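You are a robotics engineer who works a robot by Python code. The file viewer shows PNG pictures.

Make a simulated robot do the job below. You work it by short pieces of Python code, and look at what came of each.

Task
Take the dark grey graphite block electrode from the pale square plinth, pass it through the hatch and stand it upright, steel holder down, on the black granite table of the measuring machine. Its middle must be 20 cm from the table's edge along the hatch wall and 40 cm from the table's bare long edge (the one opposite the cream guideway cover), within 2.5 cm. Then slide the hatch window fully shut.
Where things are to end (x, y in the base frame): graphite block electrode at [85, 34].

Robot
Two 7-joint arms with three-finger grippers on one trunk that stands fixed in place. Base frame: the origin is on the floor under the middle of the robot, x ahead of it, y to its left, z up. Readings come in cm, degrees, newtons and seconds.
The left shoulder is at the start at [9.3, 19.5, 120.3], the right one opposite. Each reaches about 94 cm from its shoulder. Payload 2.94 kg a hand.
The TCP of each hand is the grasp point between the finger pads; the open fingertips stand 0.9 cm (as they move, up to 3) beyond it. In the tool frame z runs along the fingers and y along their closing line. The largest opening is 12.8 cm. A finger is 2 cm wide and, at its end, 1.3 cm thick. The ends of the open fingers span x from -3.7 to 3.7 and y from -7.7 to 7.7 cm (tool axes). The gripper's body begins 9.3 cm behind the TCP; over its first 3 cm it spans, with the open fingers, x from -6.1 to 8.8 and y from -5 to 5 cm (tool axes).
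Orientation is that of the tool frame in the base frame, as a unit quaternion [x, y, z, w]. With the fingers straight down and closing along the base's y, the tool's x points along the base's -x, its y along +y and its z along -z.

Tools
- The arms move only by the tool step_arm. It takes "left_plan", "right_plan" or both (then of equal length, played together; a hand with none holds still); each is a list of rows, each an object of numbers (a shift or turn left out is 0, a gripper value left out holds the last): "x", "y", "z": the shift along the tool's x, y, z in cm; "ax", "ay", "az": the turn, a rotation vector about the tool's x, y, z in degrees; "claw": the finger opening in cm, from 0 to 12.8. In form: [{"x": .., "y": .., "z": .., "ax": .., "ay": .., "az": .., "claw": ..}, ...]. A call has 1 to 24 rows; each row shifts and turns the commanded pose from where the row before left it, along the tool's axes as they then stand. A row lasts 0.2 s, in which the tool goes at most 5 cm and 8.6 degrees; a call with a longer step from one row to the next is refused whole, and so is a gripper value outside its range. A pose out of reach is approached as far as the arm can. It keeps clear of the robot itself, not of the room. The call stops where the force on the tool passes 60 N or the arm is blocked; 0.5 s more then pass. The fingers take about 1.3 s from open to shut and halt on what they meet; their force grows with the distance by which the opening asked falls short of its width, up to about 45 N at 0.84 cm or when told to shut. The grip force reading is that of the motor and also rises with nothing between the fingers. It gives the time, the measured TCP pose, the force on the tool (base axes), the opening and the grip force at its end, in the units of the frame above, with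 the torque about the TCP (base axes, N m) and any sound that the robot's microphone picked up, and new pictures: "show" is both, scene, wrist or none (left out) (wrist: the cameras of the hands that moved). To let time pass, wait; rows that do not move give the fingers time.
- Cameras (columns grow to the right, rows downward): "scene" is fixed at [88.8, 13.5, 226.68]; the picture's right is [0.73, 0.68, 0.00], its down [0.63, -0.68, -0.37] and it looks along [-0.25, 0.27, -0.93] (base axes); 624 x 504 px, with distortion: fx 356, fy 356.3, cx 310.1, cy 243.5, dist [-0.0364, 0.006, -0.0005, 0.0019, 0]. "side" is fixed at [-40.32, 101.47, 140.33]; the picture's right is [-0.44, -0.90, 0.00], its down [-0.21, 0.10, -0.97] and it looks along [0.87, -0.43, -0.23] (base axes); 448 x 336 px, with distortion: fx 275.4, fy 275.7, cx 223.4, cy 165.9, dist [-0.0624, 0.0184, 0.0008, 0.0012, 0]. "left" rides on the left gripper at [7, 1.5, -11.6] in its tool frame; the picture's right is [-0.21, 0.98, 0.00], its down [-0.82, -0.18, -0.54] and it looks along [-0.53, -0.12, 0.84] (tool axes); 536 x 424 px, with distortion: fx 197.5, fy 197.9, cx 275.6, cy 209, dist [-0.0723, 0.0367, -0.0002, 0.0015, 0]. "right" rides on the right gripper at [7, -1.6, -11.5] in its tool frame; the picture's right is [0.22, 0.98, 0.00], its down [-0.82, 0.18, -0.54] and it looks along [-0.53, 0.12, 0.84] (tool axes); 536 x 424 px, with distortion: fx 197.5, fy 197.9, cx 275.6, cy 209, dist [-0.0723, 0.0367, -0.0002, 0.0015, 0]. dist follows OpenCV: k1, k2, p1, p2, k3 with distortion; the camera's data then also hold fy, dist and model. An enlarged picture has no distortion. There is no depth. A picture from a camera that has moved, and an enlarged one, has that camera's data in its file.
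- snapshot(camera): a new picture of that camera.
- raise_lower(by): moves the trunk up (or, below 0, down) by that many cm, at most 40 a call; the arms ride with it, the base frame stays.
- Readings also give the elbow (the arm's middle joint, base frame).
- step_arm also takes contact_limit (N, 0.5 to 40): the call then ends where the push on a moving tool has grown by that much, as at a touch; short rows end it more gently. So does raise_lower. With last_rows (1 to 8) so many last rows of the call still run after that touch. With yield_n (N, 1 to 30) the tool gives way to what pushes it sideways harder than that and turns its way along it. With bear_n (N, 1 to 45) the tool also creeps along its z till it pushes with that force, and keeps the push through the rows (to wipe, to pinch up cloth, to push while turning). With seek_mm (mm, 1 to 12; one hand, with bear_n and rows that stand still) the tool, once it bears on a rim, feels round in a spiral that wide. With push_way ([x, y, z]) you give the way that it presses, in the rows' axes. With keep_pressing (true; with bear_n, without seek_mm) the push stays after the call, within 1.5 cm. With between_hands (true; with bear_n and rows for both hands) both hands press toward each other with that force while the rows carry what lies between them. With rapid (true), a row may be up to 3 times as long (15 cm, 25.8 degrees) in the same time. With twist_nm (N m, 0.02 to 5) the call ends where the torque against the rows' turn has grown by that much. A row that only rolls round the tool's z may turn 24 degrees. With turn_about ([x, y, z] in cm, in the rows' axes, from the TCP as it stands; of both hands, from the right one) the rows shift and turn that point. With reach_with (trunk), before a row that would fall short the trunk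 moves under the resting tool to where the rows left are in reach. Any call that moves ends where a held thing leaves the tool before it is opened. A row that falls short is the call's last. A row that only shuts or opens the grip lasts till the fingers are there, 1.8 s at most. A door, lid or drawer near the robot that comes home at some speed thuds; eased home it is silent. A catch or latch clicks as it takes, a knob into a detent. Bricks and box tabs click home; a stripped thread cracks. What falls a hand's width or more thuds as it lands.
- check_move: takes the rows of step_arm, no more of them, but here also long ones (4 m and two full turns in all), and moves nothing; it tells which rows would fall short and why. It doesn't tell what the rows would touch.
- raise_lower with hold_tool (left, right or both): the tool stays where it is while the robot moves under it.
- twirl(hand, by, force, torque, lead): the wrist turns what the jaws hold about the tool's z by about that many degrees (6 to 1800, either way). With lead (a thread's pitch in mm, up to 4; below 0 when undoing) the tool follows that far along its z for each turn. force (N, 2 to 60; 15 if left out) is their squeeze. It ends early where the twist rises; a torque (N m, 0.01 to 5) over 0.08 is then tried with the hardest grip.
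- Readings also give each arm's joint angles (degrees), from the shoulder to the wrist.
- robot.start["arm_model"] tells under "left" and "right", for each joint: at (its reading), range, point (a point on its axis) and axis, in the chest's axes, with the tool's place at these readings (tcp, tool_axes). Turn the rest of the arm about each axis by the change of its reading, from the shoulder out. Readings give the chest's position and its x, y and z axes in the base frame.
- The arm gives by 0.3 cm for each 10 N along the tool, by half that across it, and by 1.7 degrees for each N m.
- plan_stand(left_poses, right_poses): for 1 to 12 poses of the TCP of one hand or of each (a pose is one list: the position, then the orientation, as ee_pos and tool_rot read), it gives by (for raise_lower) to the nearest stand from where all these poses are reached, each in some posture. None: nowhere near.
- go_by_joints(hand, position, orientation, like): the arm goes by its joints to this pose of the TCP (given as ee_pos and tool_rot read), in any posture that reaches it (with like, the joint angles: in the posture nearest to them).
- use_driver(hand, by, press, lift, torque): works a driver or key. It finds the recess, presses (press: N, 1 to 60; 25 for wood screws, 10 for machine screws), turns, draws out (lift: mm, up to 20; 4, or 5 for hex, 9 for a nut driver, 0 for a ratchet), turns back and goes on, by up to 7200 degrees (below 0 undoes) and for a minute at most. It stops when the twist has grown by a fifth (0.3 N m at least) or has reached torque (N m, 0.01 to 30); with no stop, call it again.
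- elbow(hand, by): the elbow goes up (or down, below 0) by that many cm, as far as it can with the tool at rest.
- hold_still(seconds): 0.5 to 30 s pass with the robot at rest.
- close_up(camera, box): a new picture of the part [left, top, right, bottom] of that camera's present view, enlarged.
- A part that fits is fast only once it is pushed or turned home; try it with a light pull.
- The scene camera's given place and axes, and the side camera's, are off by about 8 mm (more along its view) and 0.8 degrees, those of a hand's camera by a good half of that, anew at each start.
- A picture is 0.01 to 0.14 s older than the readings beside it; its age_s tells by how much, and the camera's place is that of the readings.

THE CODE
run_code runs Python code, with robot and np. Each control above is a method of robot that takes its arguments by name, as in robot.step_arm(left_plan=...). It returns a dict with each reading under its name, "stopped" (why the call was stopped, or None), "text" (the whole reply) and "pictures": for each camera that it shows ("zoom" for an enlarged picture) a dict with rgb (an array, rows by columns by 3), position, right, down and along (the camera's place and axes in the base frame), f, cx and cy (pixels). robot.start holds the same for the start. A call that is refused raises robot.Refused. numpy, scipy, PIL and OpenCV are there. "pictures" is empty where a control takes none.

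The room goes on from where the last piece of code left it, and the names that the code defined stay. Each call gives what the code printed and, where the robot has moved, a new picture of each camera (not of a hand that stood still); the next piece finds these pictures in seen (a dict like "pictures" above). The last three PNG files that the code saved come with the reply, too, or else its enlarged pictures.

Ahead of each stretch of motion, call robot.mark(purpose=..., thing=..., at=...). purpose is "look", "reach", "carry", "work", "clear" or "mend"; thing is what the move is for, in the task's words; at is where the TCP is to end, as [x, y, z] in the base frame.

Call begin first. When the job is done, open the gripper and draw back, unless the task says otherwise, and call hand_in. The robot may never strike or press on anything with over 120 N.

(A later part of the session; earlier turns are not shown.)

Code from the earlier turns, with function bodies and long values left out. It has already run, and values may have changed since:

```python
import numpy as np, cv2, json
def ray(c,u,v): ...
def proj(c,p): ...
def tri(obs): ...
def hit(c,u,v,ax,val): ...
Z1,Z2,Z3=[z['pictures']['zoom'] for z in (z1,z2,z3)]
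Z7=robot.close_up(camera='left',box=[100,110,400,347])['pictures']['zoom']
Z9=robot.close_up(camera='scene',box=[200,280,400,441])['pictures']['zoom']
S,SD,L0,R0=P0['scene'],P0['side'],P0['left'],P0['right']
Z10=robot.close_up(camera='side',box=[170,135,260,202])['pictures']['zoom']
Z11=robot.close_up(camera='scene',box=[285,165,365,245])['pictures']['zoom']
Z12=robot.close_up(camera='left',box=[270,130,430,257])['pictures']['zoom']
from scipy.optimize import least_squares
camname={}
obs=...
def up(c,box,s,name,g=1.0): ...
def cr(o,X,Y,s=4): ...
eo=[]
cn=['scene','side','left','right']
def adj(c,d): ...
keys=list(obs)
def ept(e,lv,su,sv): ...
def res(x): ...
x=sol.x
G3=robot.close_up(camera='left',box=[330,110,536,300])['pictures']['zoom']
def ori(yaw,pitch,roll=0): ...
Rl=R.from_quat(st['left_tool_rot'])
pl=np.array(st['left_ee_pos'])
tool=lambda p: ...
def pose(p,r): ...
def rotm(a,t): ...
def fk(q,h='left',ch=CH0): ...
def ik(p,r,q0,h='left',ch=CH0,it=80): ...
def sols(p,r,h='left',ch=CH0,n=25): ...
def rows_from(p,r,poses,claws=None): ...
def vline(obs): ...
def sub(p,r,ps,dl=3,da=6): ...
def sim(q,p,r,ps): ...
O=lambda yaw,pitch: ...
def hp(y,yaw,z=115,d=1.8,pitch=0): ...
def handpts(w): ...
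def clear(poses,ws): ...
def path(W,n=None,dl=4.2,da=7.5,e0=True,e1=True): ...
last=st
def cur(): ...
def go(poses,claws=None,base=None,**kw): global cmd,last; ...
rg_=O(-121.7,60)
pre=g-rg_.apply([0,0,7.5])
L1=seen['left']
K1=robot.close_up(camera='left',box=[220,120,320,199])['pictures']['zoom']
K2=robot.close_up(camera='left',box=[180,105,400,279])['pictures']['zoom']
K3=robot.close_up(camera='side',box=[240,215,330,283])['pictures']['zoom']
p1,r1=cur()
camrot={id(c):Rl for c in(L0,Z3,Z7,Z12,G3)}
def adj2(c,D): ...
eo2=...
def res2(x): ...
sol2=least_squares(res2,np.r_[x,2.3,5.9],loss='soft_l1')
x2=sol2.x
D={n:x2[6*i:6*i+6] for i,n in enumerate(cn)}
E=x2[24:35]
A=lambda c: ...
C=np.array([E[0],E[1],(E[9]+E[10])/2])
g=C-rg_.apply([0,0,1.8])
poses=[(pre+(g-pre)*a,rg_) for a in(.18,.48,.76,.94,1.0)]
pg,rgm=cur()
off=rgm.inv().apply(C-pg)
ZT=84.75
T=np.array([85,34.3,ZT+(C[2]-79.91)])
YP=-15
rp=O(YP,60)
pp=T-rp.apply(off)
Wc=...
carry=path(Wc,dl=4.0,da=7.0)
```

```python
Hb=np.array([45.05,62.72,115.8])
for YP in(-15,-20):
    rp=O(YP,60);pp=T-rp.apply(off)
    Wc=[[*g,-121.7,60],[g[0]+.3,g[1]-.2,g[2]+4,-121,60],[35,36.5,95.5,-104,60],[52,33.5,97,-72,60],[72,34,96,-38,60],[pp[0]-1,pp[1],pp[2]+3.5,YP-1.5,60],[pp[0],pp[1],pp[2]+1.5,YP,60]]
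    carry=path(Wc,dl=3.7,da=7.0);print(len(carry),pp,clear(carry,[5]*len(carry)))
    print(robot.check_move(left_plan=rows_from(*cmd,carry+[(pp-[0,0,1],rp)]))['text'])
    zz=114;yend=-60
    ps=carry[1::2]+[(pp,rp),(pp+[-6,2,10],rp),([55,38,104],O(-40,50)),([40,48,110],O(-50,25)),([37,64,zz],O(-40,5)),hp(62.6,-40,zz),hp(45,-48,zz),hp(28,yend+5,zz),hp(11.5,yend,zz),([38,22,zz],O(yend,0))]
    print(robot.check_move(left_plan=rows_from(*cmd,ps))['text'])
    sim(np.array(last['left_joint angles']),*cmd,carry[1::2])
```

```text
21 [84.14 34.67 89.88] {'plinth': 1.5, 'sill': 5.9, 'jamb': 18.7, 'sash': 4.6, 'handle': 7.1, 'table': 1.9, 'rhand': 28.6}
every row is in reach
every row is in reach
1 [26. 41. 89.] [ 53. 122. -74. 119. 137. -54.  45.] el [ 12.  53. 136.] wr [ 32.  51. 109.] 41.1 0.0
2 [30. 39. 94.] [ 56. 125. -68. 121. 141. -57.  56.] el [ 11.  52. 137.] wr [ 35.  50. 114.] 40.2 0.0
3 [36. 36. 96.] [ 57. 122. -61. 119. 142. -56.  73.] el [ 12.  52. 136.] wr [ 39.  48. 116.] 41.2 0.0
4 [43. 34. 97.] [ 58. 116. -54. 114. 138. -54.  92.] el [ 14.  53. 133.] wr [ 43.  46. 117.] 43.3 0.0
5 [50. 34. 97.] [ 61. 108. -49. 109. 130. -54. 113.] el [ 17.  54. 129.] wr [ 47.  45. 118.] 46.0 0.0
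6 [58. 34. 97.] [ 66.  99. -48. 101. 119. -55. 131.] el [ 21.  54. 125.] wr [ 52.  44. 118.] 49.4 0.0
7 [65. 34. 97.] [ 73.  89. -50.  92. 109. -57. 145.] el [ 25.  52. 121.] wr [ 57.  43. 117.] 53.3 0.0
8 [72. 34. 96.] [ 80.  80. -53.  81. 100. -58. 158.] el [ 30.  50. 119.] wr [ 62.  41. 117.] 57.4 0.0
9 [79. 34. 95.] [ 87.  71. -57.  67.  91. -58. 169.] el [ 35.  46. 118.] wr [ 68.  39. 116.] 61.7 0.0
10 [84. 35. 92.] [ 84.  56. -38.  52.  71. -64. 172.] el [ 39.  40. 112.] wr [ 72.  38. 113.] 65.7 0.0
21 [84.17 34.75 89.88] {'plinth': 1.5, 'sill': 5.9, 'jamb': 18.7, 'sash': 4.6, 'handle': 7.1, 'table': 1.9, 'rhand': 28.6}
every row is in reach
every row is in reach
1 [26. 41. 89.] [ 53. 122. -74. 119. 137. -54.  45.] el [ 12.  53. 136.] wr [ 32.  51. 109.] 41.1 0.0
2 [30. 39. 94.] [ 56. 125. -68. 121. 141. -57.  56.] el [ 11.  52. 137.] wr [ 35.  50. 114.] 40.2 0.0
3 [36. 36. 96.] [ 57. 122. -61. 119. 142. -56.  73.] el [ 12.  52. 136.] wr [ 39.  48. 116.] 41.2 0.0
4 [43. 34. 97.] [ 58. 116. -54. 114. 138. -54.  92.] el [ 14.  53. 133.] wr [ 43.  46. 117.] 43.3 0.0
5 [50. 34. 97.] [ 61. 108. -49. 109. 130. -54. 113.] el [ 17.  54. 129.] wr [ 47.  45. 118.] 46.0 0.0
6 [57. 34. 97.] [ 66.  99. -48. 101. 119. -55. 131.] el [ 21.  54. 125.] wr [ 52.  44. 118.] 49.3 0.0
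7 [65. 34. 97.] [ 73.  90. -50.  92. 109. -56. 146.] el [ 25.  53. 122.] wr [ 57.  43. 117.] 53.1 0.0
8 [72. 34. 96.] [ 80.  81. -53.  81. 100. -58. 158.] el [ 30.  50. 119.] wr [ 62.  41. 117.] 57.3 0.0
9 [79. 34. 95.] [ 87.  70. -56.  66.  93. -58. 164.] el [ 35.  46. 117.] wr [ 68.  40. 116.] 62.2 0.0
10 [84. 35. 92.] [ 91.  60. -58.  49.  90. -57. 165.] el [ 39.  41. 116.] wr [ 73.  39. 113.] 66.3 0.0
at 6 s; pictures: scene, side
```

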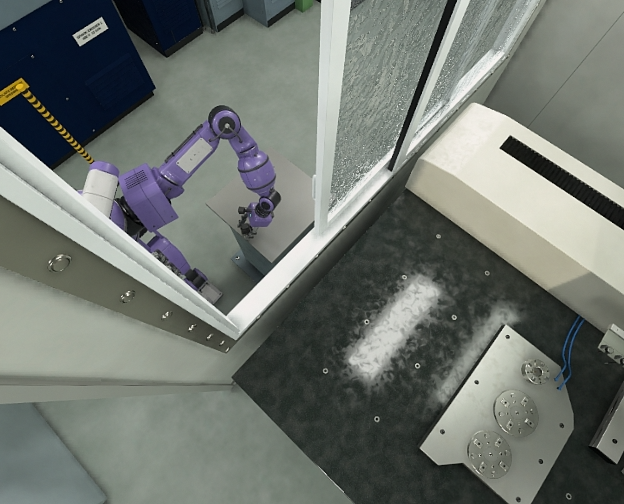

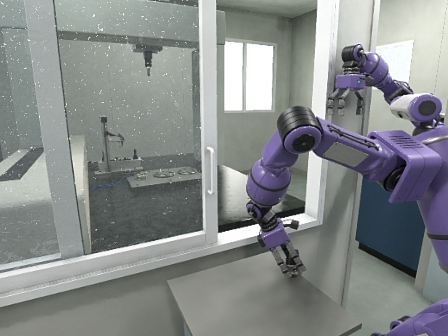

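```python
robot.mark(purpose='carry',thing='graphite block electrode',at=[float(a) for a in pp])
go(carry,base=cmd)
N1=robot.close_up(camera='left',box=[180,105,400,279])['pictures']['zoom']
u,v=proj(A(SD),T);print(u,v)
N2=robot.close_up(camera='side',box=[int(u)-32,int(v)-28,int(u)+32,int(v)+20])['pictures']['zoom']
u,v=proj(A(S),T);print(u,v)
N3=robot.close_up(camera='scene',box=[int(u)-45,int(v)-40,int(u)+45,int(v)+33])['pictures']['zoom']
```

```text
t: 10.7
left_ee_pos: [84.18, 34.85, 91.22]
left_tool_rot: [0.951, -0.167, 0.256, 0.044]
left_contact_force: [-0.5, 0.0, -5.9]
left_ft_torque: [0.0, 0.02, -0.04]
left_width: 5.05
left_finger_force: 45.0
left_joint angles: [90.9, 59.2, -58.7, 47.0, 90.1, -55.7, 164.7]
left_elbow: [39.36, 40.05, 115.39]
right_ee_pos: [41.26, 1.65, 135.81]
right_tool_rot: [0.0, 1.0, 0.0, 0.0]
right_contact_force: [-0.1, 0.3, -0.5]
right_ft_torque: [-0.03, 0.02, 0.0]
right_width: 12.79
right_finger_force: 0.0
right_joint angles: [146.5, 51.3, -59.4, 94.2, -52.2, 115.2, -90.5]
right_elbow: [38.82, -28.16, 143.35]
left joints allow a turn about the tool's z of: [330.0, 0.0]
trunk travel left (down, up): [-41.9, 12.8]
chest position: [5.3, -0.08, 121.01]
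chest axes: [[0.8878, -0.0002, -0.4603], [0.0001, 1.0, -0.0003], [0.4603, 0.0002, 0.8878]]
err [ 0.01  0.1  -0.16] [ 0.14  0.11 -0.04]
230.83494348471822 198.6423883701226
341.1856913655122 333.4964039499719
at 11 s; pictures: scene, left, side, 092_zoom.png, 093_zoom.png, 094_zoom.png
```

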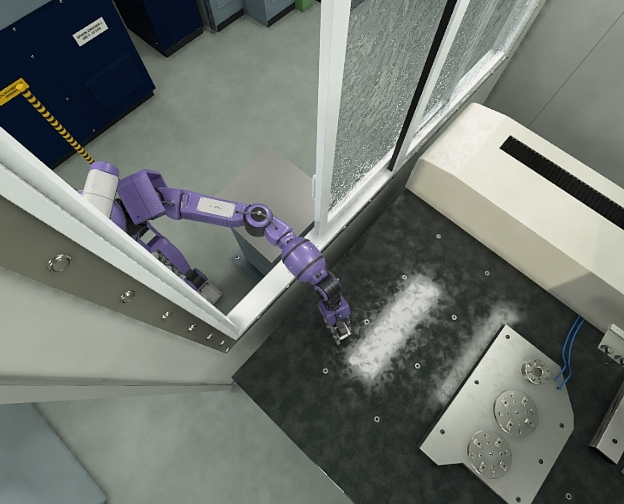

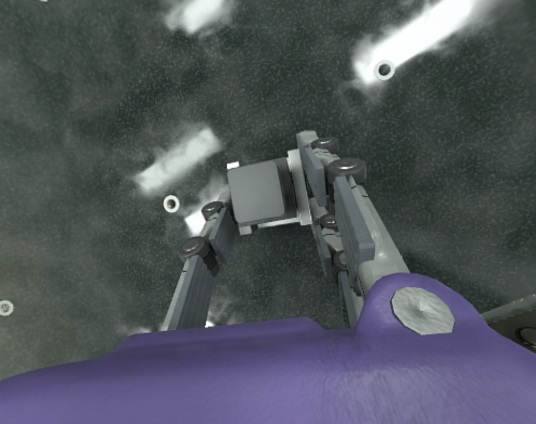

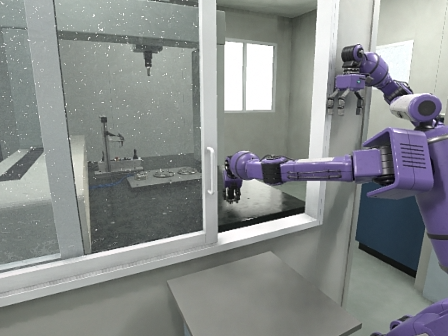

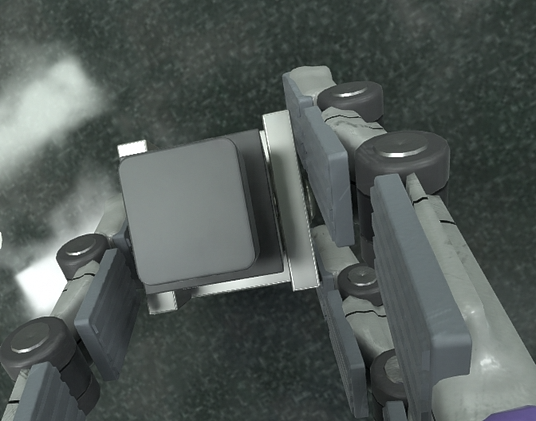

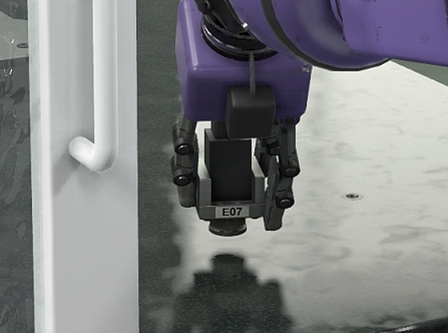

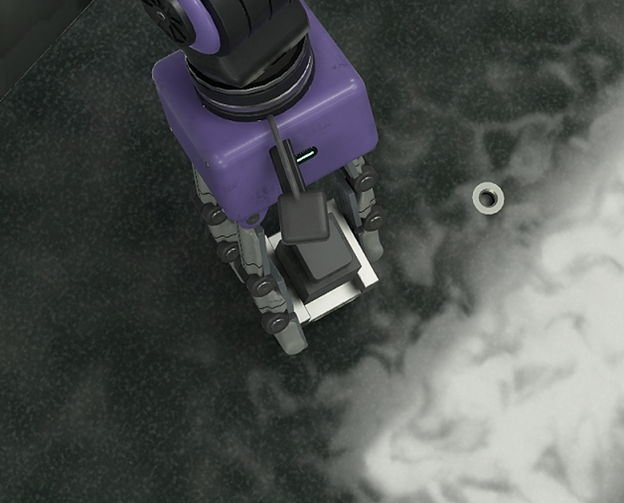

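```python
L2=seen['left'];camname[id(L2)]='left';camrot[id(L2)]=cur()[1]
print('inserts',hit(A(L2),171,203,2,ZT),hit(A(L2),384,70,2,ZT))
down=[(pp+[0,-.05,dz],rp) for dz in(1.1,.75,.5,.3,.1,-.1,-.3,-.5,-.7)]
go(down,base=cmd,contact_limit=4)
N2=robot.close_up(camera='side',box=[198,170,262,218])['pictures']['zoom']
```

```text
inserts [89.88 44.95 84.75] [89.77 19.9  84.75]
t: 12.5
left_ee_pos: [84.17, 34.83, 90.05]
left_tool_rot: [0.951, -0.167, 0.256, 0.045]
left_contact_force: [-0.1, -0.8, -4.8]
left_ft_torque: [0.04, 0.02, 0.02]
left_width: 5.05
left_finger_force: 45.1
left_joint angles: [90.2, 58.3, -58.4, 45.9, 89.9, -54.9, 163.9]
left_elbow: [39.36, 39.67, 114.85]
right_ee_pos: [41.26, 1.64, 135.8]
right_tool_rot: [0.0, 1.0, 0.0, 0.0]
right_contact_force: [0.9, 1.3, -0.5]
right_ft_torque: [0.01, 0.0, 0.01]
right_width: 12.79
right_finger_force: 0.1
right_joint angles: [146.5, 51.3, -59.4, 94.2, -52.2, 115.2, -90.5]
right_elbow: [38.82, -28.16, 143.35]
left joints allow a turn about the tool's z of: [330.0, -10.0]
trunk travel left (down, up): [-41.9, 12.8]
chest position: [5.29, -0.08, 121.01]
chest axes: [[0.8878, -0.0001, -0.4603], [0.0, 1.0, -0.0002], [0.4603, 0.0002, 0.8878]]
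stopped in row 6 (left hand): the force on the tool changed by as much as was asked; the commanded pose now lies on the row's line, as far along as the tool got
err [-0.    0.13  0.87] [ 0.04  0.13 -0.07]
at 12 s; pictures: scene, left, side, 097_zoom.png
```

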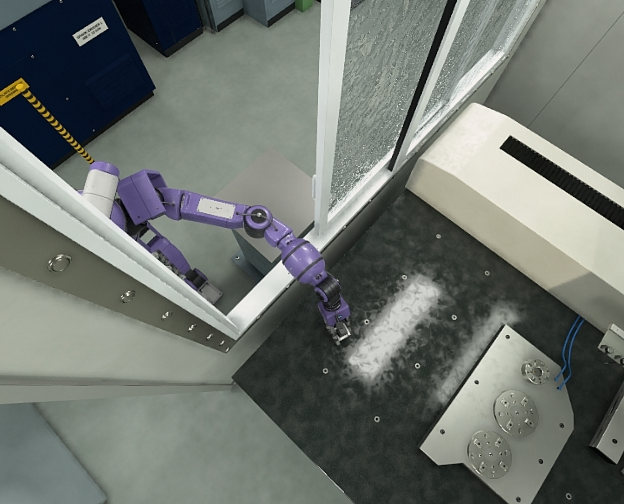

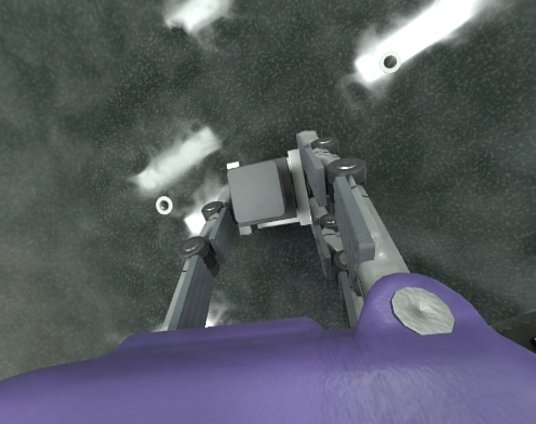

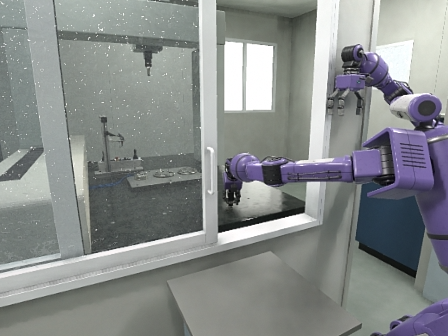

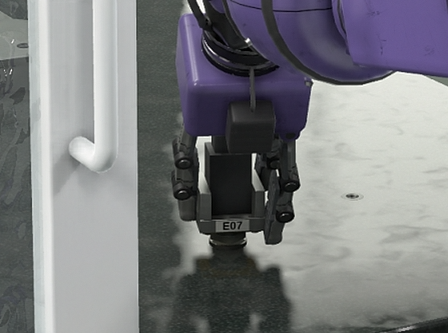

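```python
b=(np.array([pp[0],pp[1]-.05,cur()[0][2]]),rp)
s_=(b[0]-[0,0,.12],rp)
go([s_,s_,s_],base=b)
if last['left_mean force'][2]>-3.0:
    robot.mark(purpose='clear',thing='graphite block electrode',at=[78.1,37.0,97.0])
    go([s_],[9.0],base=cmd)
print(cur()[0])
for y0,yend,zz in((-45,-57,113.7),(-45,-60,113.7),(-50,-60,113.7),(-57,-57,113.7)):
    ph=hp(Hb[1],y0,zz,6.5)
    Wr=[[*cmd[0],YP,60],[78.1,37,97,YP,60],[57,39,104,-36,48],[41,49,110,-48,24],[38,60,113,y0,6],[*ph[0],y0,0]]
    ret=path(Wr,dl=4.3,da=7.5)
    print(y0,yend,len(ret),clear(ret,[9]*6+[3.8]*(len(ret)-6)))
    print('  ',robot.check_move(left_plan=rows_from(*cmd,ret))['text'])
    ps=ret[::-2][::-1]+[hp(y,y0+(yend-y0)*(Hb[1]-y)/51.5,zz) for y in np.linspace(Hb[1],11.2,7)]+[hp(12.2,yend,zz,10)]
    print('  ',robot.check_move(left_plan=rows_from(*cmd,ps))['text'])
```

```text
t: 13.1
left_ee_pos: [84.21, 34.77, 90.04]
left_tool_rot: [0.951, -0.167, 0.256, 0.045]
left_contact_force: [1.5, 0.6, -2.3]
left_mean force: [0.28, -0.28, -2.84]
left_ft_torque: [0.04, 0.0, -0.01]
left_width: 5.05
left_finger_force: 44.6
left_joint angles: [90.0, 58.5, -58.3, 46.3, 89.9, -54.8, 164.1]
left_elbow: [39.29, 39.77, 114.94]
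right_ee_pos: [41.25, 1.62, 135.81]
right_tool_rot: [0.0, 1.0, 0.0, 0.0]
right_contact_force: [0.3, 0.2, 0.4]
right_mean force: [0.04, -0.2, -0.04]
right_ft_torque: [-0.03, -0.03, 0.03]
right_width: 12.79
right_finger_force: 0.0
right_joint angles: [146.5, 51.3, -59.4, 94.2, -52.2, 115.2, -90.5]
right_elbow: [38.82, -28.16, 143.35]
left joints allow a turn about the tool's z of: [330.0, 0.0]
trunk travel left (down, up): [-41.9, 12.8]
chest position: [5.29, -0.11, 121.01]
chest axes: [[0.8879, 0.0, -0.4601], [0.0, 1.0, 0.0], [0.4601, 0.0, 0.8879]]
err [0.04 0.07 0.11] [ 0.04  0.13 -0.07]
t: 14.1
left_ee_pos: [84.1, 34.68, 89.98]
left_tool_rot: [0.951, -0.167, 0.256, 0.045]
left_contact_force: [0.3, 0.7, -0.7]
left_mean force: [-0.17, -0.04, -0.48]
left_ft_torque: [-0.01, -0.02, 0.0]
left_width: 8.94
left_finger_force: 0.0
left_joint angles: [90.0, 58.3, -58.3, 46.0, 89.9, -54.8, 163.9]
left_elbow: [39.35, 39.62, 114.88]
right_ee_pos: [41.34, 1.59, 135.68]
right_tool_rot: [0.0, 1.0, 0.0, 0.0]
right_contact_force: [0.3, 0.2, 0.3]
right_mean force: [0.04, 0.33, 0.12]
right_ft_torque: [0.02, 0.0, 0.05]
right_width: 12.79
right_finger_force: 0.0
right_joint angles: [146.5, 51.3, -59.4, 94.2, -52.2, 115.2, -90.5]
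right_elbow: [38.82, -28.16, 143.35]
left joints allow a turn about the tool's z of: [330.0, 0.0]
trunk travel left (down, up): [-41.9, 12.8]
chest position: [5.21, -0.06, 121.07]
chest axes: [[0.888, 0.0, -0.4597], [0.0, 1.0, 0.0001], [0.4597, -0.0001, 0.888]]
err [-0.07 -0.02  0.05] [ 0.04  0.13 -0.07]
[84.1  34.68 89.98]
-45 -57 19 {'plinth': 21.9, 'sill': 12.0, 'jamb': 23.9, 'sash': 3.7, 'handle': 1.1, 'table': 2.0, 'rhand': 29.2}
   every row is in reach
   every row is in reach
-45 -60 19 {'plinth': 21.9, 'sill': 12.0, 'jamb': 23.9, 'sash': 3.7, 'handle': 1.1, 'table': 2.0, 'rhand': 29.2}
   every row is in reach
   every row is in reach
-50 -60 19 {'plinth': 21.9, 'sill': 12.0, 'jamb': 23.9, 'sash': 3.2, 'handle': 0.9, 'table': 2.0, 'rhand': 29.2}
   every row is in reach
   every row is in reach
-57 -57 20 {'plinth': 21.9, 'sill': 11.9, 'jamb': 24.1, 'sash': 2.7, 'handle': 0.8, 'table': 2.0, 'rhand': 29.3}
   left hand would fall short: row 19, 20 (row 19: joint 6 at its end (1 is at the shoulder); short by 1.1 cm and 1.0 degrees; no clear posture reaches the last pose from here; it does with the tool turned by [0.0, 0.0, 30.0] degrees about the base axes; with reach_with the robot looks for a place from which the rows are in reach)
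   left hand would fall short: row 10 (row 10: joint 5, 6 at its end (1 is at the shoulder); short by 2.4 cm and 1.0 degrees; another posture of the arm reaches the last pose; with reach_with the robot looks for a place from which the rows are in reach)
at 14 s; pictures: scene, left, side
```

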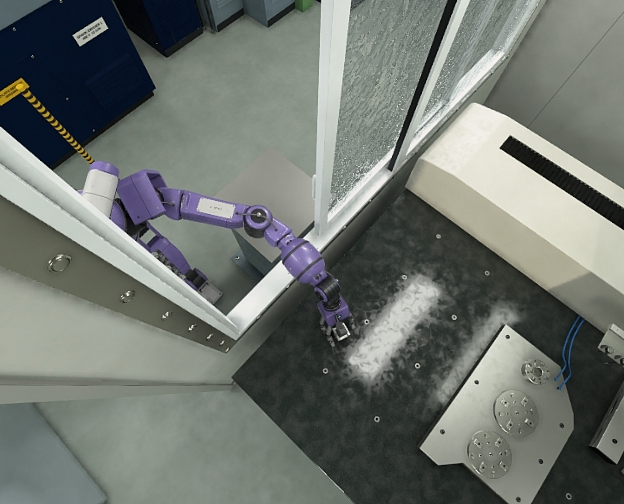

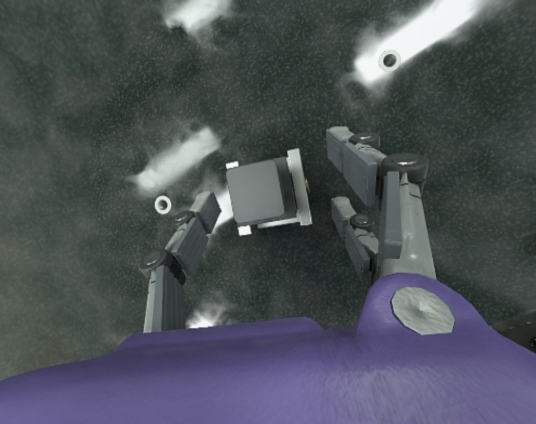

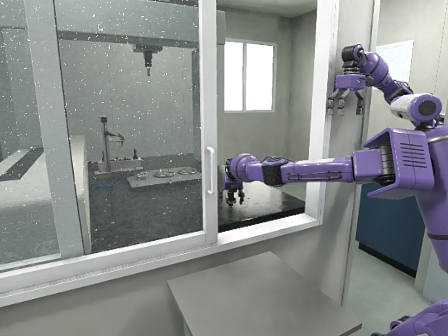

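```python
y0,yend,zz=-43,-58,114.0
ph=hp(Hb[1],y0,zz,8.0)
up_=np.array([78.5,36.75,97.5])
r1_=[(cmd[0]+(up_-cmd[0])*a,rp) for a in(.12,.38,.72,1)]
Wr=[[*up_,YP,60],[57,38.5,104,-36,48],[40.5,49,110,-48,24],[36.5,61,113.3,y0-1,6],[*ph[0],y0,0]]
ret=path(Wr,dl=4.3,da=7.5)
print(len(ret),clear(ret,[9]*5+[4.2]*(len(ret)-5)))
ck=robot.check_move(left_plan=rows_from(*cmd,r1_+ret))['text'];print(ck)
ps=[r1_[-1]]+ret[::-2][::-1]+[hp(y,y0+(yend-y0)*(Hb[1]-y)/51.5,zz) for y in np.linspace(Hb[1],11.2,7)]+[hp(12.2,yend,zz,10)]
ck2=robot.check_move(left_plan=rows_from(*cmd,ps))['text'];print(ck2)
if ck.startswith('every') and ck2.startswith('every'):
    go(r1_,base=cmd)
    if not last['stopped']:
        robot.mark(purpose='reach',thing='hatch window',at=[float(a) for a in hp(Hb[1],y0,zz)[0]])
        go(ret,[None,None]+[4.2]*(len(ret)-2),base=cmd)
```

```text
17 {'plinth': 21.8, 'sill': 11.7, 'jamb': 22.1, 'sash': 4.8, 'handle': 2.8, 'table': 8.8, 'rhand': 29.0}
every row is in reach
every row is in reach
t: 15.6
left_ee_pos: [78.48, 36.82, 97.63]
left_tool_rot: [0.951, -0.167, 0.256, 0.044]
left_contact_force: [-0.6, 1.0, -0.2]
left_ft_torque: [0.01, -0.03, -0.01]
left_width: 8.94
left_finger_force: 0.0
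left_joint angles: [76.7, 65.4, -30.1, 67.8, 74.4, -70.8, 172.5]
left_elbow: [34.12, 45.41, 113.25]
right_ee_pos: [41.31, 1.59, 135.67]
right_tool_rot: [0.0, 1.0, 0.0, 0.0]
right_contact_force: [0.5, -0.2, 0.2]
right_ft_torque: [-0.01, 0.0, 0.04]
right_width: 12.79
right_finger_force: 0.0
right_joint angles: [146.5, 51.3, -59.4, 94.2, -52.2, 115.2, -90.5]
right_elbow: [38.82, -28.16, 143.35]
left joints allow a turn about the tool's z of: [340.0, 0.0]
trunk travel left (down, up): [-41.9, 12.8]
chest position: [5.18, -0.06, 121.07]
chest axes: [[0.8882, 0.0001, -0.4595], [-0.0001, 1.0, 0.0001], [0.4595, 0.0, 0.8882]]
err [-0.02  0.07  0.13] [ 0.14  0.11 -0.04]
t: 19.6
left_ee_pos: [39.21, 68.09, 114.36]
left_tool_rot: [0.659, -0.258, 0.657, 0.258]
left_contact_force: [0.1, 0.1, -0.1]
left_ft_torque: [-0.01, 0.03, 0.01]
left_width: 4.26
left_finger_force: 0.1
left_joint angles: [15.1, 66.6, 67.6, 49.2, 129.0, -105.7, 107.2]
left_elbow: [8.56, 54.14, 107.32]
right_ee_pos: [41.36, 1.59, 135.69]
right_tool_rot: [0.0, 1.0, 0.0, 0.0]
right_contact_force: [-0.2, -0.1, -0.7]
right_ft_torque: [0.01, 0.02, -0.03]
right_width: 12.79
right_finger_force: 0.1
right_joint angles: [146.5, 51.3, -59.4, 94.2, -52.2, 115.2, -90.4]
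right_elbow: [38.82, -28.16, 143.35]
left joints allow a turn about the tool's z of: [280.0, -80.0]
trunk travel left (down, up): [-41.9, 12.8]
chest position: [5.22, -0.06, 121.08]
chest axes: [[0.8881, 0.0, -0.4597], [0.0, 1.0, 0.0001], [0.4597, -0.0001, 0.8881]]
err [ 0.01 -0.09  0.36] [ 0.18 -0.15 -0.06]
at 20 s; pictures: scene, left, side
```

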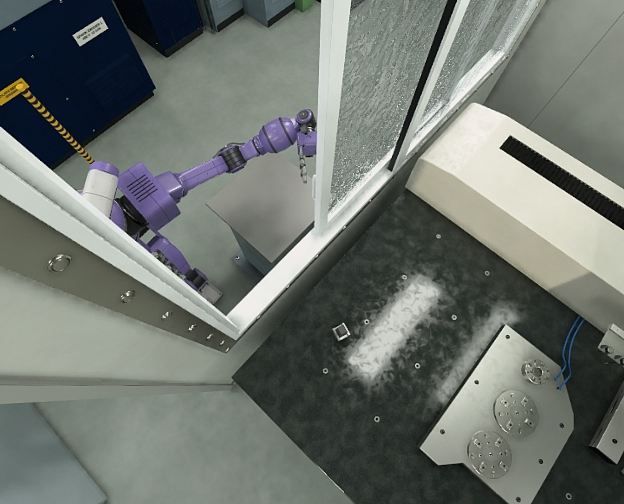

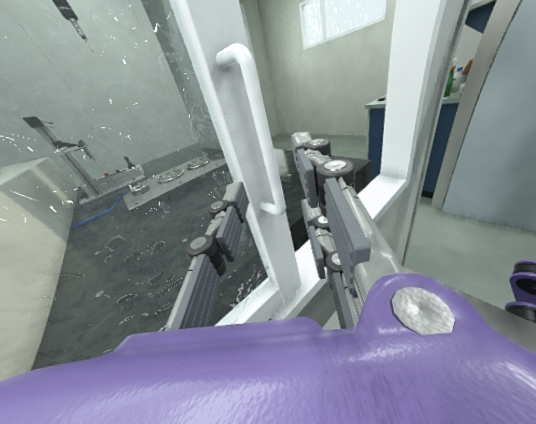

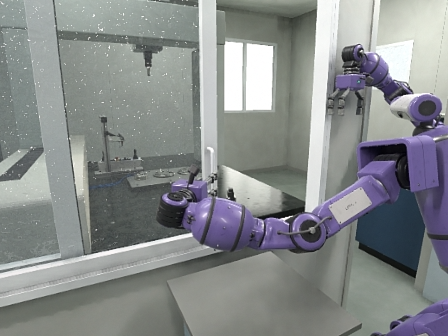

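```python
Q1=robot.close_up(camera='left',box=[170,30,430,236])['pictures']['zoom'];camname[id(Q1)]='left';camrot[id(Q1)]=cur()[1]
Q2=robot.close_up(camera='scene',box=[305,300,385,365])['pictures']['zoom'];camname[id(Q2)]='scene'
Q3=robot.close_up(camera='side',box=[198,170,262,218])['pictures']['zoom'];camname[id(Q3)]='side'
print([proj(A(Q1),[Hb[0],Hb[1],z]).round(0) for z in(110,114,118,122)])
print(proj(A(Q1),[48.83,62.74,123.9]),proj(A(Q1),[48.83,62.74,107.7]),proj(A(Q1),[47.06,8.85,86.1]))
```

```text
[array([225., 347.]), array([209., 281.]), array([189., 201.]), array([165.,  98.])]
[104.06  64.54] [193.19 361.76] [482.97 308.06]
at 20 s; pictures: 115_zoom.png, 116_zoom.png, 117_zoom.png
```

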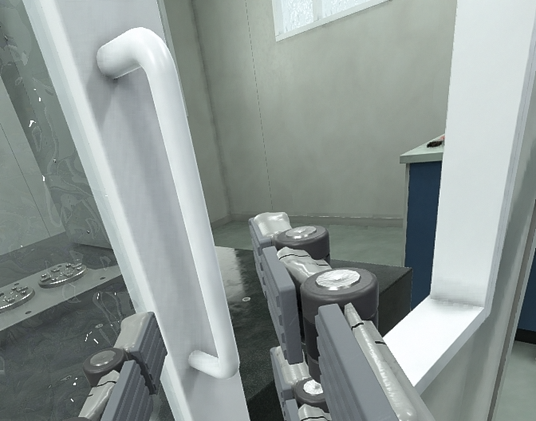

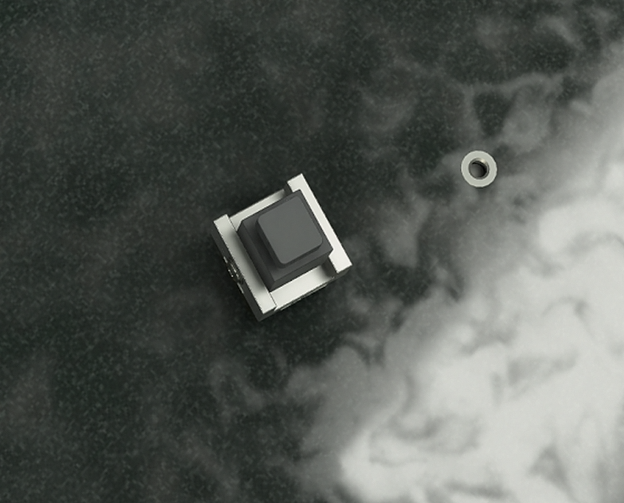

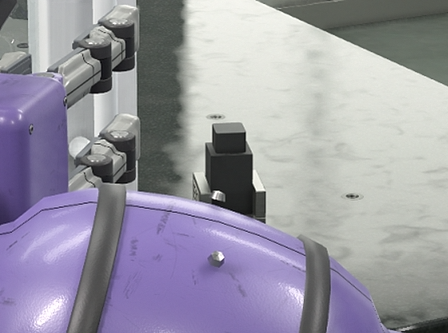

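```python
e=hit(A(Q2),289,228,2,94.5);print('electrode',e,tri([(A(Q2),289,228),(A(Q3),228,127)]))
print('wall edge',hit(A(Z9),200,190,2,84.9),hit(A(Z9),370,3,2,84.9),'bare edge',hit(A(Z9),150,355,2,84.9),hit(A(Z9),286,500,2,84.9))
hg=hp(Hb[1],y0,zz,1.7)
poses=[(cmd[0]+(hg[0]-cmd[0])*a,hg[1]) for a in(.2,.52,.8,.95,1)]
print(clear(poses,[4.2,4.2,3.4,3.4,3.4]))
go(poses,[3.4]*5,base=cmd)
if not last['stopped'] and np.linalg.norm(last['left_contact_force'])<5:
    go([cmd,cmd,cmd],[0,0,0],base=cmd)
```

```text
electrode [84.49 34.65 94.5 ] (array([84.51, 34.7 , 94.45]), [0.04, 0.04])
wall edge [64.53 12.03 84.9 ] [64.17 44.66 84.9 ] bare edge [73.69 -5.56 84.9 ] [96.27 -5.7  84.9 ]
{'plinth': 27.6, 'sill': 22.2, 'jamb': 50.8, 'sash': 0.5, 'handle': 0.0, 'table': 32.0, 'rhand': 51.8}
t: 20.8
left_ee_pos: [43.74, 63.81, 114.2]
left_tool_rot: [0.66, -0.258, 0.657, 0.258]
left_contact_force: [0.0, 0.0, 0.4]
left_ft_torque: [0.03, 0.01, 0.03]
left_width: 3.43
left_finger_force: 0.0
left_joint angles: [18.1, 61.8, 63.6, 61.7, 127.9, -97.3, 112.1]
left_elbow: [9.51, 52.75, 104.23]
right_ee_pos: [41.35, 1.61, 135.69]
right_tool_rot: [0.0, 1.0, 0.0, 0.0]
right_contact_force: [-0.1, -0.1, 0.2]
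right_ft_torque: [0.0, 0.0, 0.02]
right_width: 12.79
right_finger_force: 0.1
right_joint angles: [146.5, 51.3, -59.4, 94.2, -52.2, 115.2, -90.4]
right_elbow: [38.82, -28.16, 143.35]
left joints allow a turn about the tool's z of: [290.0, -70.0]
trunk travel left (down, up): [-41.9, 12.8]
chest position: [5.23, -0.05, 121.08]
chest axes: [[0.8881, 0.0, -0.4597], [0.0, 1.0, 0.0], [0.4597, 0.0, 0.8881]]
err [-0.07 -0.07  0.2 ] [ 0.21 -0.23 -0.09]
t: 22.2
left_ee_pos: [43.99, 63.89, 114.2]
left_tool_rot: [0.66, -0.257, 0.657, 0.259]
left_contact_force: [3.7, 3.1, 1.0]
left_mean force: [2.16, 1.91, 0.76]
left_ft_torque: [-0.05, 0.04, 0.02]
left_width: 1.16
left_finger_force: 44.5
left_joint angles: [18.2, 61.8, 63.6, 61.6, 127.8, -97.1, 112.2]
left_elbow: [9.51, 52.75, 104.23]
right_ee_pos: [41.35, 1.52, 135.63]
right_tool_rot: [0.0, 1.0, 0.0, 0.0]
right_contact_force: [-0.1, 0.3, 0.5]
right_mean force: [0.12, -0.35, 0.1]
right_ft_torque: [0.0, -0.03, -0.02]
right_width: 12.79
right_finger_force: 0.0
right_joint angles: [146.5, 51.3, -59.4, 94.2, -52.2, 115.2, -90.4]
right_elbow: [38.82, -28.16, 143.35]
left joints allow a turn about the tool's z of: [290.0, -70.0]
trunk travel left (down, up): [-41.9, 12.8]
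chest position: [5.33, 0.07, 121.06]
chest axes: [[0.8879, -0.0001, -0.46], [0.0, 1.0, -0.0003], [0.46, 0.0002, 0.8879]]
err [0.18 0.01 0.2 ] [ 0.21 -0.17 -0.24]
at 22 s; pictures: scene, left, side
```

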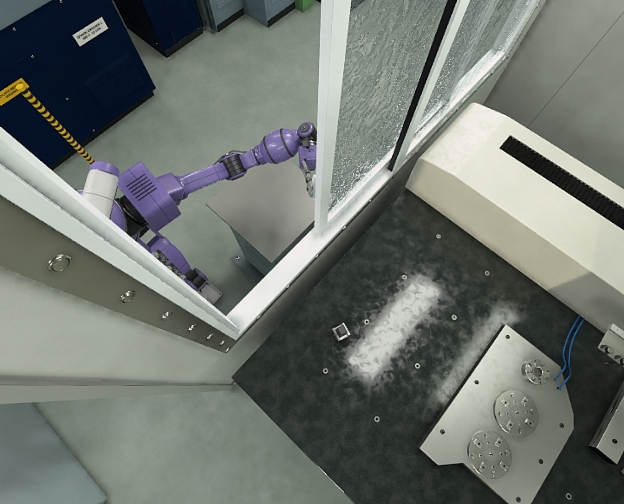

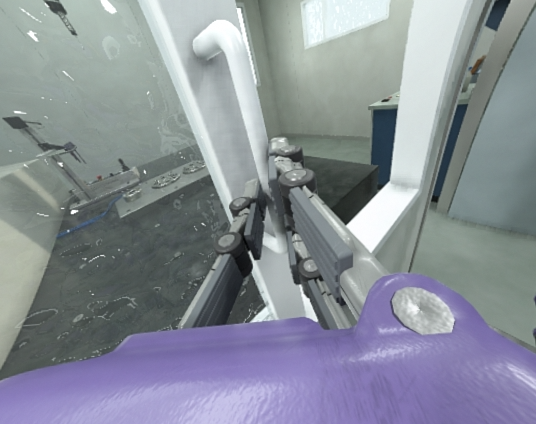

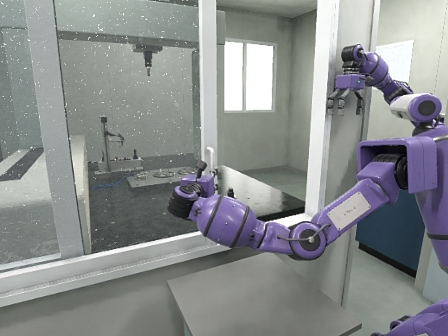

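```python
qn=np.array(last['left_joint angles'])
for yend in(-58,-62):
    ps=[hp(y,y0+(yend-y0)*(Hb[1]-y)/50.5,zz,1.7) for y in np.linspace(Hb[1],11.2,13)[1:]]
    sim(qn,*cmd,ps+[hp(12.2,yend,zz,10)])
    print(robot.check_move(left_plan=rows_from(*cmd,ps))['text'])
```

```text
1 [ 44.  60. 114.] [ 17.  57.  64.  73. 128. -93. 116.] el [  8.  51. 101.] wr [ 27.  76. 114.] 59.9 0.0
2 [ 44.  55. 114.] [ 15.  52.  63.  84. 128. -90. 120.] el [ 7. 50. 99.] wr [ 27.  72. 114.] 56.4 0.0
3 [ 44.  51. 114.] [ 15.  49.  62.  93. 128. -86. 123.] el [ 6. 49. 97.] wr [ 28.  68. 114.] 52.9 0.0
4 [ 44.  47. 114.] [ 14.  46.  60. 101. 127. -82. 126.] el [ 5. 47. 96.] wr [ 28.  65. 114.] 49.5 0.0
5 [ 44.  43. 114.] [ 14.  43.  58. 108. 126. -79. 129.] el [ 5. 46. 95.] wr [ 28.  61. 114.] 46.2 0.0
6 [ 44.  38. 114.] [ 13.  41.  56. 115. 124. -75. 132.] el [ 4. 45. 94.] wr [ 29.  57. 114.] 43.0 0.0
7 [ 44.  34. 114.] [ 13.  39.  53. 121. 122. -72. 135.] el [ 4. 44. 93.] wr [ 29.  53. 114.] 40.0 0.0
8 [ 44.  30. 114.] [ 14.  38.  49. 127. 119. -68. 138.] el [ 4. 44. 92.] wr [ 30.  49. 114.] 37.0 0.0
9 [ 44.  25. 114.] [ 14.  37.  44. 132. 115. -64. 141.] el [ 5. 43. 92.] wr [ 30.  45. 114.] 34.3 0.0
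10 [ 44.  21. 114.] [ 15.  37.  39. 136. 110. -60. 144.] el [ 6. 43. 92.] wr [ 31.  41. 114.] 31.9 0.0
11 [ 44.  17. 114.] [ 17.  37.  33. 140. 104. -56. 149.] el [ 7. 43. 91.] wr [ 31.  37. 114.] 29.7 0.0
12 [ 44.  13. 114.] [ 20.  38.  25. 144.  96. -53. 154.] el [ 9. 42. 91.] wr [ 32.  33. 114.] 27.9 0.0
13 [ 40.  21. 114.] [ 10.  35.  43. 141. 115. -62. 143.] el [ 2. 42. 92.] wr [ 27.  41. 114.] 29.5 0.0
every row is in reach
1 [ 44.  60. 114.] [ 17.  57.  64.  73. 128. -94. 116.] el [  8.  51. 101.] wr [ 27.  76. 114.] 60.0 0.0
2 [ 44.  55. 114.] [ 16.  53.  63.  83. 128. -90. 120.] el [ 7. 50. 99.] wr [ 27.  73. 114.] 56.6 0.0
3 [ 44.  51. 114.] [ 15.  49.  62.  92. 128. -87. 123.] el [ 6. 49. 98.] wr [ 28.  69. 114.] 53.3 0.0
4 [ 44.  47. 114.] [ 15.  46.  60.  99. 128. -84. 126.] el [ 6. 48. 96.] wr [ 28.  65. 114.] 50.1 0.0
5 [ 44.  43. 114.] [ 14.  44.  58. 107. 127. -80. 129.] el [ 5. 47. 95.] wr [ 29.  61. 114.] 46.9 0.0
6 [ 44.  38. 114.] [ 14.  42.  55. 113. 125. -77. 131.] el [ 5. 46. 94.] wr [ 30.  57. 114.] 43.9 0.0
7 [ 44.  34. 114.] [ 14.  40.  52. 119. 123. -74. 134.] el [ 5. 45. 93.] wr [ 30.  53. 114.] 40.9 0.0
8 [ 44.  30. 114.] [ 15.  39.  48. 125. 121. -70. 136.] el [ 5. 44. 93.] wr [ 31.  49. 114.] 38.2 0.0
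9 [ 44.  26. 114.] [ 16.  38.  44. 129. 117. -67. 139.] el [ 6. 44. 92.] wr [ 31.  46. 114.] 35.6 0.0
10 [ 44.  21. 114.] [ 17.  38.  38. 134. 113. -63. 142.] el [ 7. 43. 92.] wr [ 32.  42. 114.] 33.3 0.0
11 [ 44.  17. 114.] [ 19.  38.  32. 138. 108. -59. 146.] el [ 8. 43. 91.] wr [ 33.  38. 114.] 31.3 0.0
12 [ 44.  13. 114.] [ 22.  38.  25. 140. 102. -55. 150.] el [10. 42. 91.] wr [ 33.  34. 114.] 29.7 0.0
13 [ 40.  21. 114.] [ 13.  37.  42. 137. 119. -65. 140.] el [ 4. 43. 92.] wr [ 29.  42. 114.] 31.7 0.0
every row is in reach
at 22 s; pictures: scene, side
```

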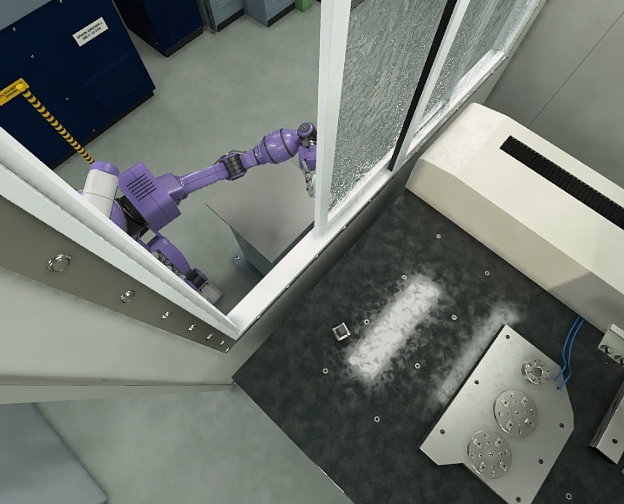

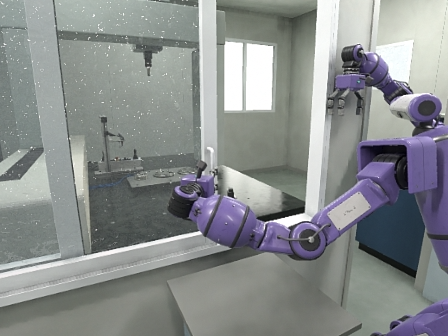

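```python
yend=-61;Hb[0]=45.17;zz=114.1
hs=lambda y,d=1.7:hp(y,y0+(yend-y0)*min(1,(Hb[1]-y)/48.2),zz,d)
w=np.ones(22);w[:4]=[.15,.35,.6,.85];w[-4:]=[.85,.6,.35,.15]
ys=Hb[1]-48.2*np.cumsum(w)/w.sum()
ps=[hs(y) for y in ys]
ck=robot.check_move(left_plan=rows_from(*cmd,ps+[hs(10.5)]))['text'];print(ck,clear(ps,[1.2]*22))
if ck.startswith('every'):
    robot.mark(purpose='work',thing='hatch window',at=[float(a) for a in hs(12.2)[0]])
    go(ps,base=cmd)
    U1=robot.close_up(camera='left',box=[170,30,430,236])['pictures']['zoom']
    U2=robot.close_up(camera='scene',box=[190,280,280,353])['pictures']['zoom']
```

```text
every row is in reach {'plinth': 27.6, 'sill': 21.6, 'jamb': 4.4, 'sash': 1.1, 'handle': 0.0, 'table': 30.3, 'rhand': 16.1}
t: 27.0
left_ee_pos: [44.47, 16.41, 114.12]
left_tool_rot: [0.612, -0.352, 0.611, 0.357]
left_contact_force: [0.7, 7.4, -0.2]
left_ft_torque: [-0.23, 0.09, 0.4]
left_width: 1.16
left_finger_force: 45.4
left_joint angles: [19.7, 38.0, 31.4, 138.6, 105.9, -58.0, 147.8]
left_elbow: [8.56, 42.9, 91.44]
right_ee_pos: [41.27, 1.75, 135.57]
right_tool_rot: [0.0, 1.0, 0.0, 0.0]
right_contact_force: [-0.8, 0.9, -0.1]
right_ft_torque: [-0.02, -0.01, -0.01]
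right_width: 12.79
right_finger_force: 0.2
right_joint angles: [146.5, 51.3, -59.4, 94.1, -52.2, 115.2, -90.4]
right_elbow: [38.82, -28.16, 143.35]
left joints allow a turn about the tool's z of: [320.0, -70.0]
trunk travel left (down, up): [-41.9, 12.8]
chest position: [5.25, 0.28, 121.07]
chest axes: [[0.8878, -0.0005, -0.4603], [0.0, 1.0, -0.001], [0.4603, 0.0009, 0.8878]]
err [0.12 0.4  0.02] [ 0.8   0.14 -0.39]
at 27 s; pictures: scene, left, side, 126_zoom.png, 127_zoom.png
```

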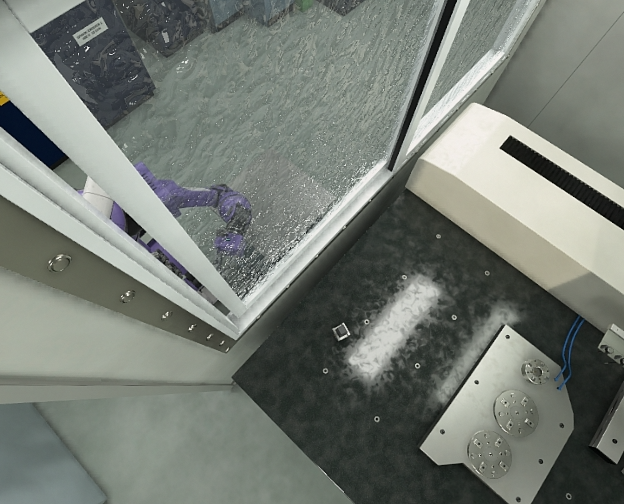

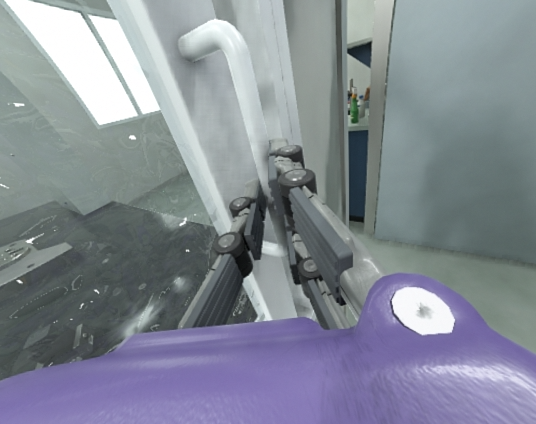

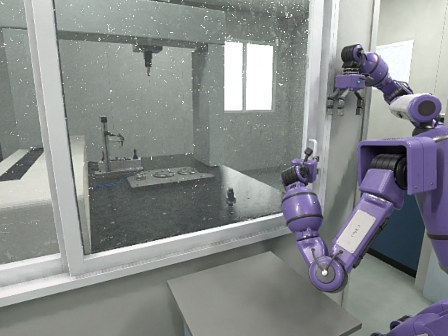

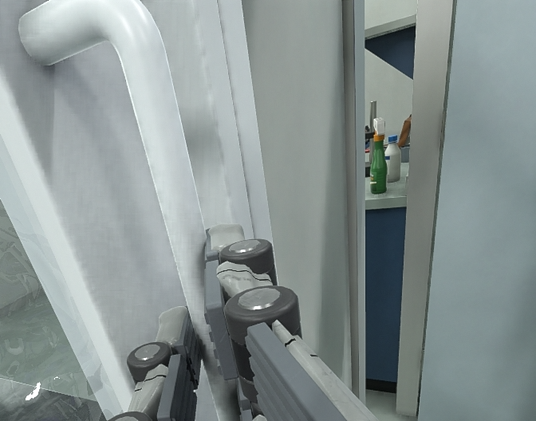

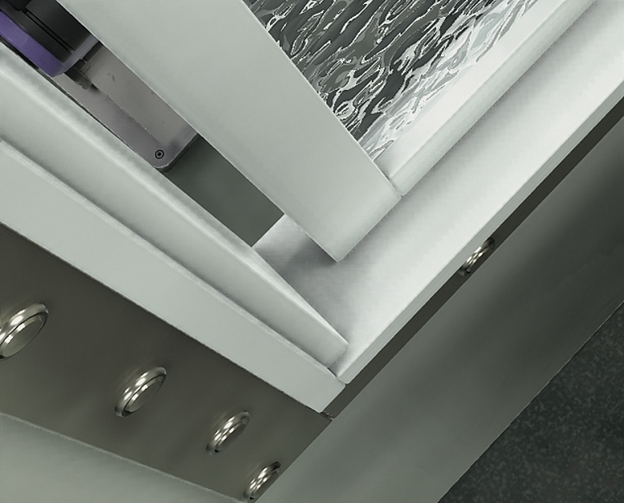

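```python
camname[id(U2)]='scene'
print('gap',hit(A(U2),337,262,2,86.3),hit(A(U2),285,212,2,86.3),hit(A(U2),348,344,2,86.2),hit(A(U2),251,246,2,86.2))
ps=[hs(y) for y in np.arange(14.1,10.3,-.4)]
go(ps,base=cmd,contact_limit=14)
U3=robot.close_up(camera='scene',box=[190,280,280,353])['pictures']['zoom']
U4=robot.close_up(camera='side',box=[260,120,360,240])['pictures']['zoom']
```

```text
gap [51.18 11.77 86.3 ] [46.84 11.73 86.3 ] [55.01  8.99 86.2 ] [46.79  9.05 86.2 ]
t: 29.3
left_ee_pos: [44.55, 14.08, 114.16]
left_tool_rot: [0.612, -0.352, 0.611, 0.358]
left_contact_force: [-0.6, 5.3, 1.2]
left_ft_torque: [-0.21, -0.18, 0.21]
left_width: 1.16
left_finger_force: 44.9
left_joint angles: [20.6, 38.4, 27.6, 140.7, 101.7, -55.3, 150.7]
left_elbow: [9.1, 42.58, 91.19]
right_ee_pos: [41.23, 1.77, 135.57]
right_tool_rot: [0.0, 1.0, 0.0, 0.0]
right_contact_force: [0.5, -0.1, -0.2]
right_ft_torque: [-0.06, -0.02, 0.05]
right_width: 12.79
right_finger_force: 0.0
right_joint angles: [146.5, 51.3, -59.4, 94.2, -52.2, 115.2, -90.4]
right_elbow: [38.82, -28.16, 143.35]
left joints allow a turn about the tool's z of: [320.0, -70.0]
trunk travel left (down, up): [-41.9, 12.8]
chest position: [5.21, 0.31, 121.07]
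chest axes: [[0.8879, -0.0006, -0.46], [0.0, 1.0, -0.0013], [0.46, 0.0011, 0.8879]]
heard: thud
stopped in row 9 (left hand): the force on the tool changed by as much as was asked; the commanded pose now lies on the row's line, as far along as the tool got
err [0.2  2.09 0.06] [ 0.73  0.18 -0.46]
at 29 s; pictures: scene, left, side, 130_zoom.png, 131_zoom.png
```

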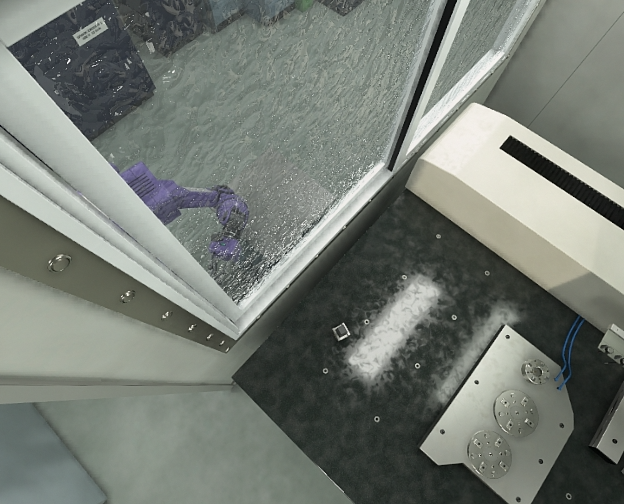

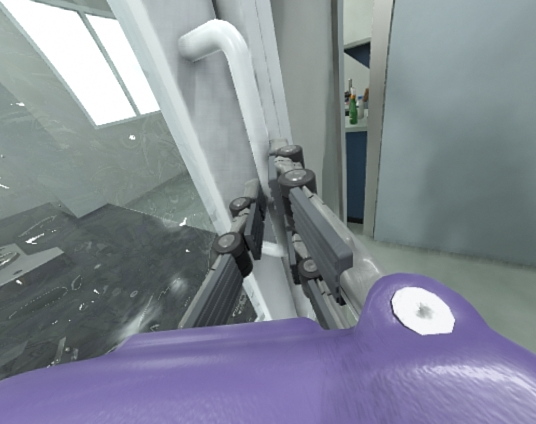

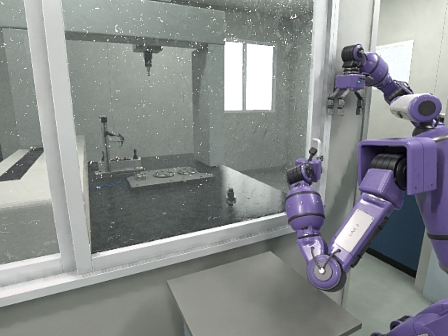

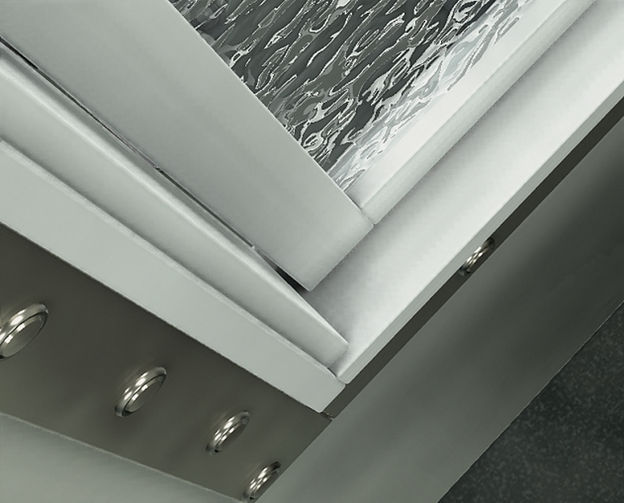

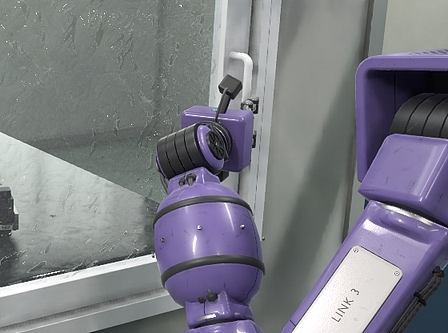

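```python
camname[id(U3)]='scene'
print('corner before/after',hit(A(Z11),272,446,2,86.3),hit(A(U3),309,291,2,86.3))
V1=robot.close_up(camera='scene',box=[215,303,250,331])['pictures']['zoom']
V2=robot.close_up(camera='scene',box=[0,80,90,170])['pictures']['zoom']
V3=robot.close_up(camera='side',box=[30,200,130,300])['pictures']['zoom']
camname[id(V1)]='scene';camname[id(V2)]='scene';camname[id(V3)]='side'
```

```text
corner before/after [51.16 59.32 86.3 ] [51.2   9.55 86.3 ]
at 29 s; pictures: 133_zoom.png, 134_zoom.png, 135_zoom.png
```

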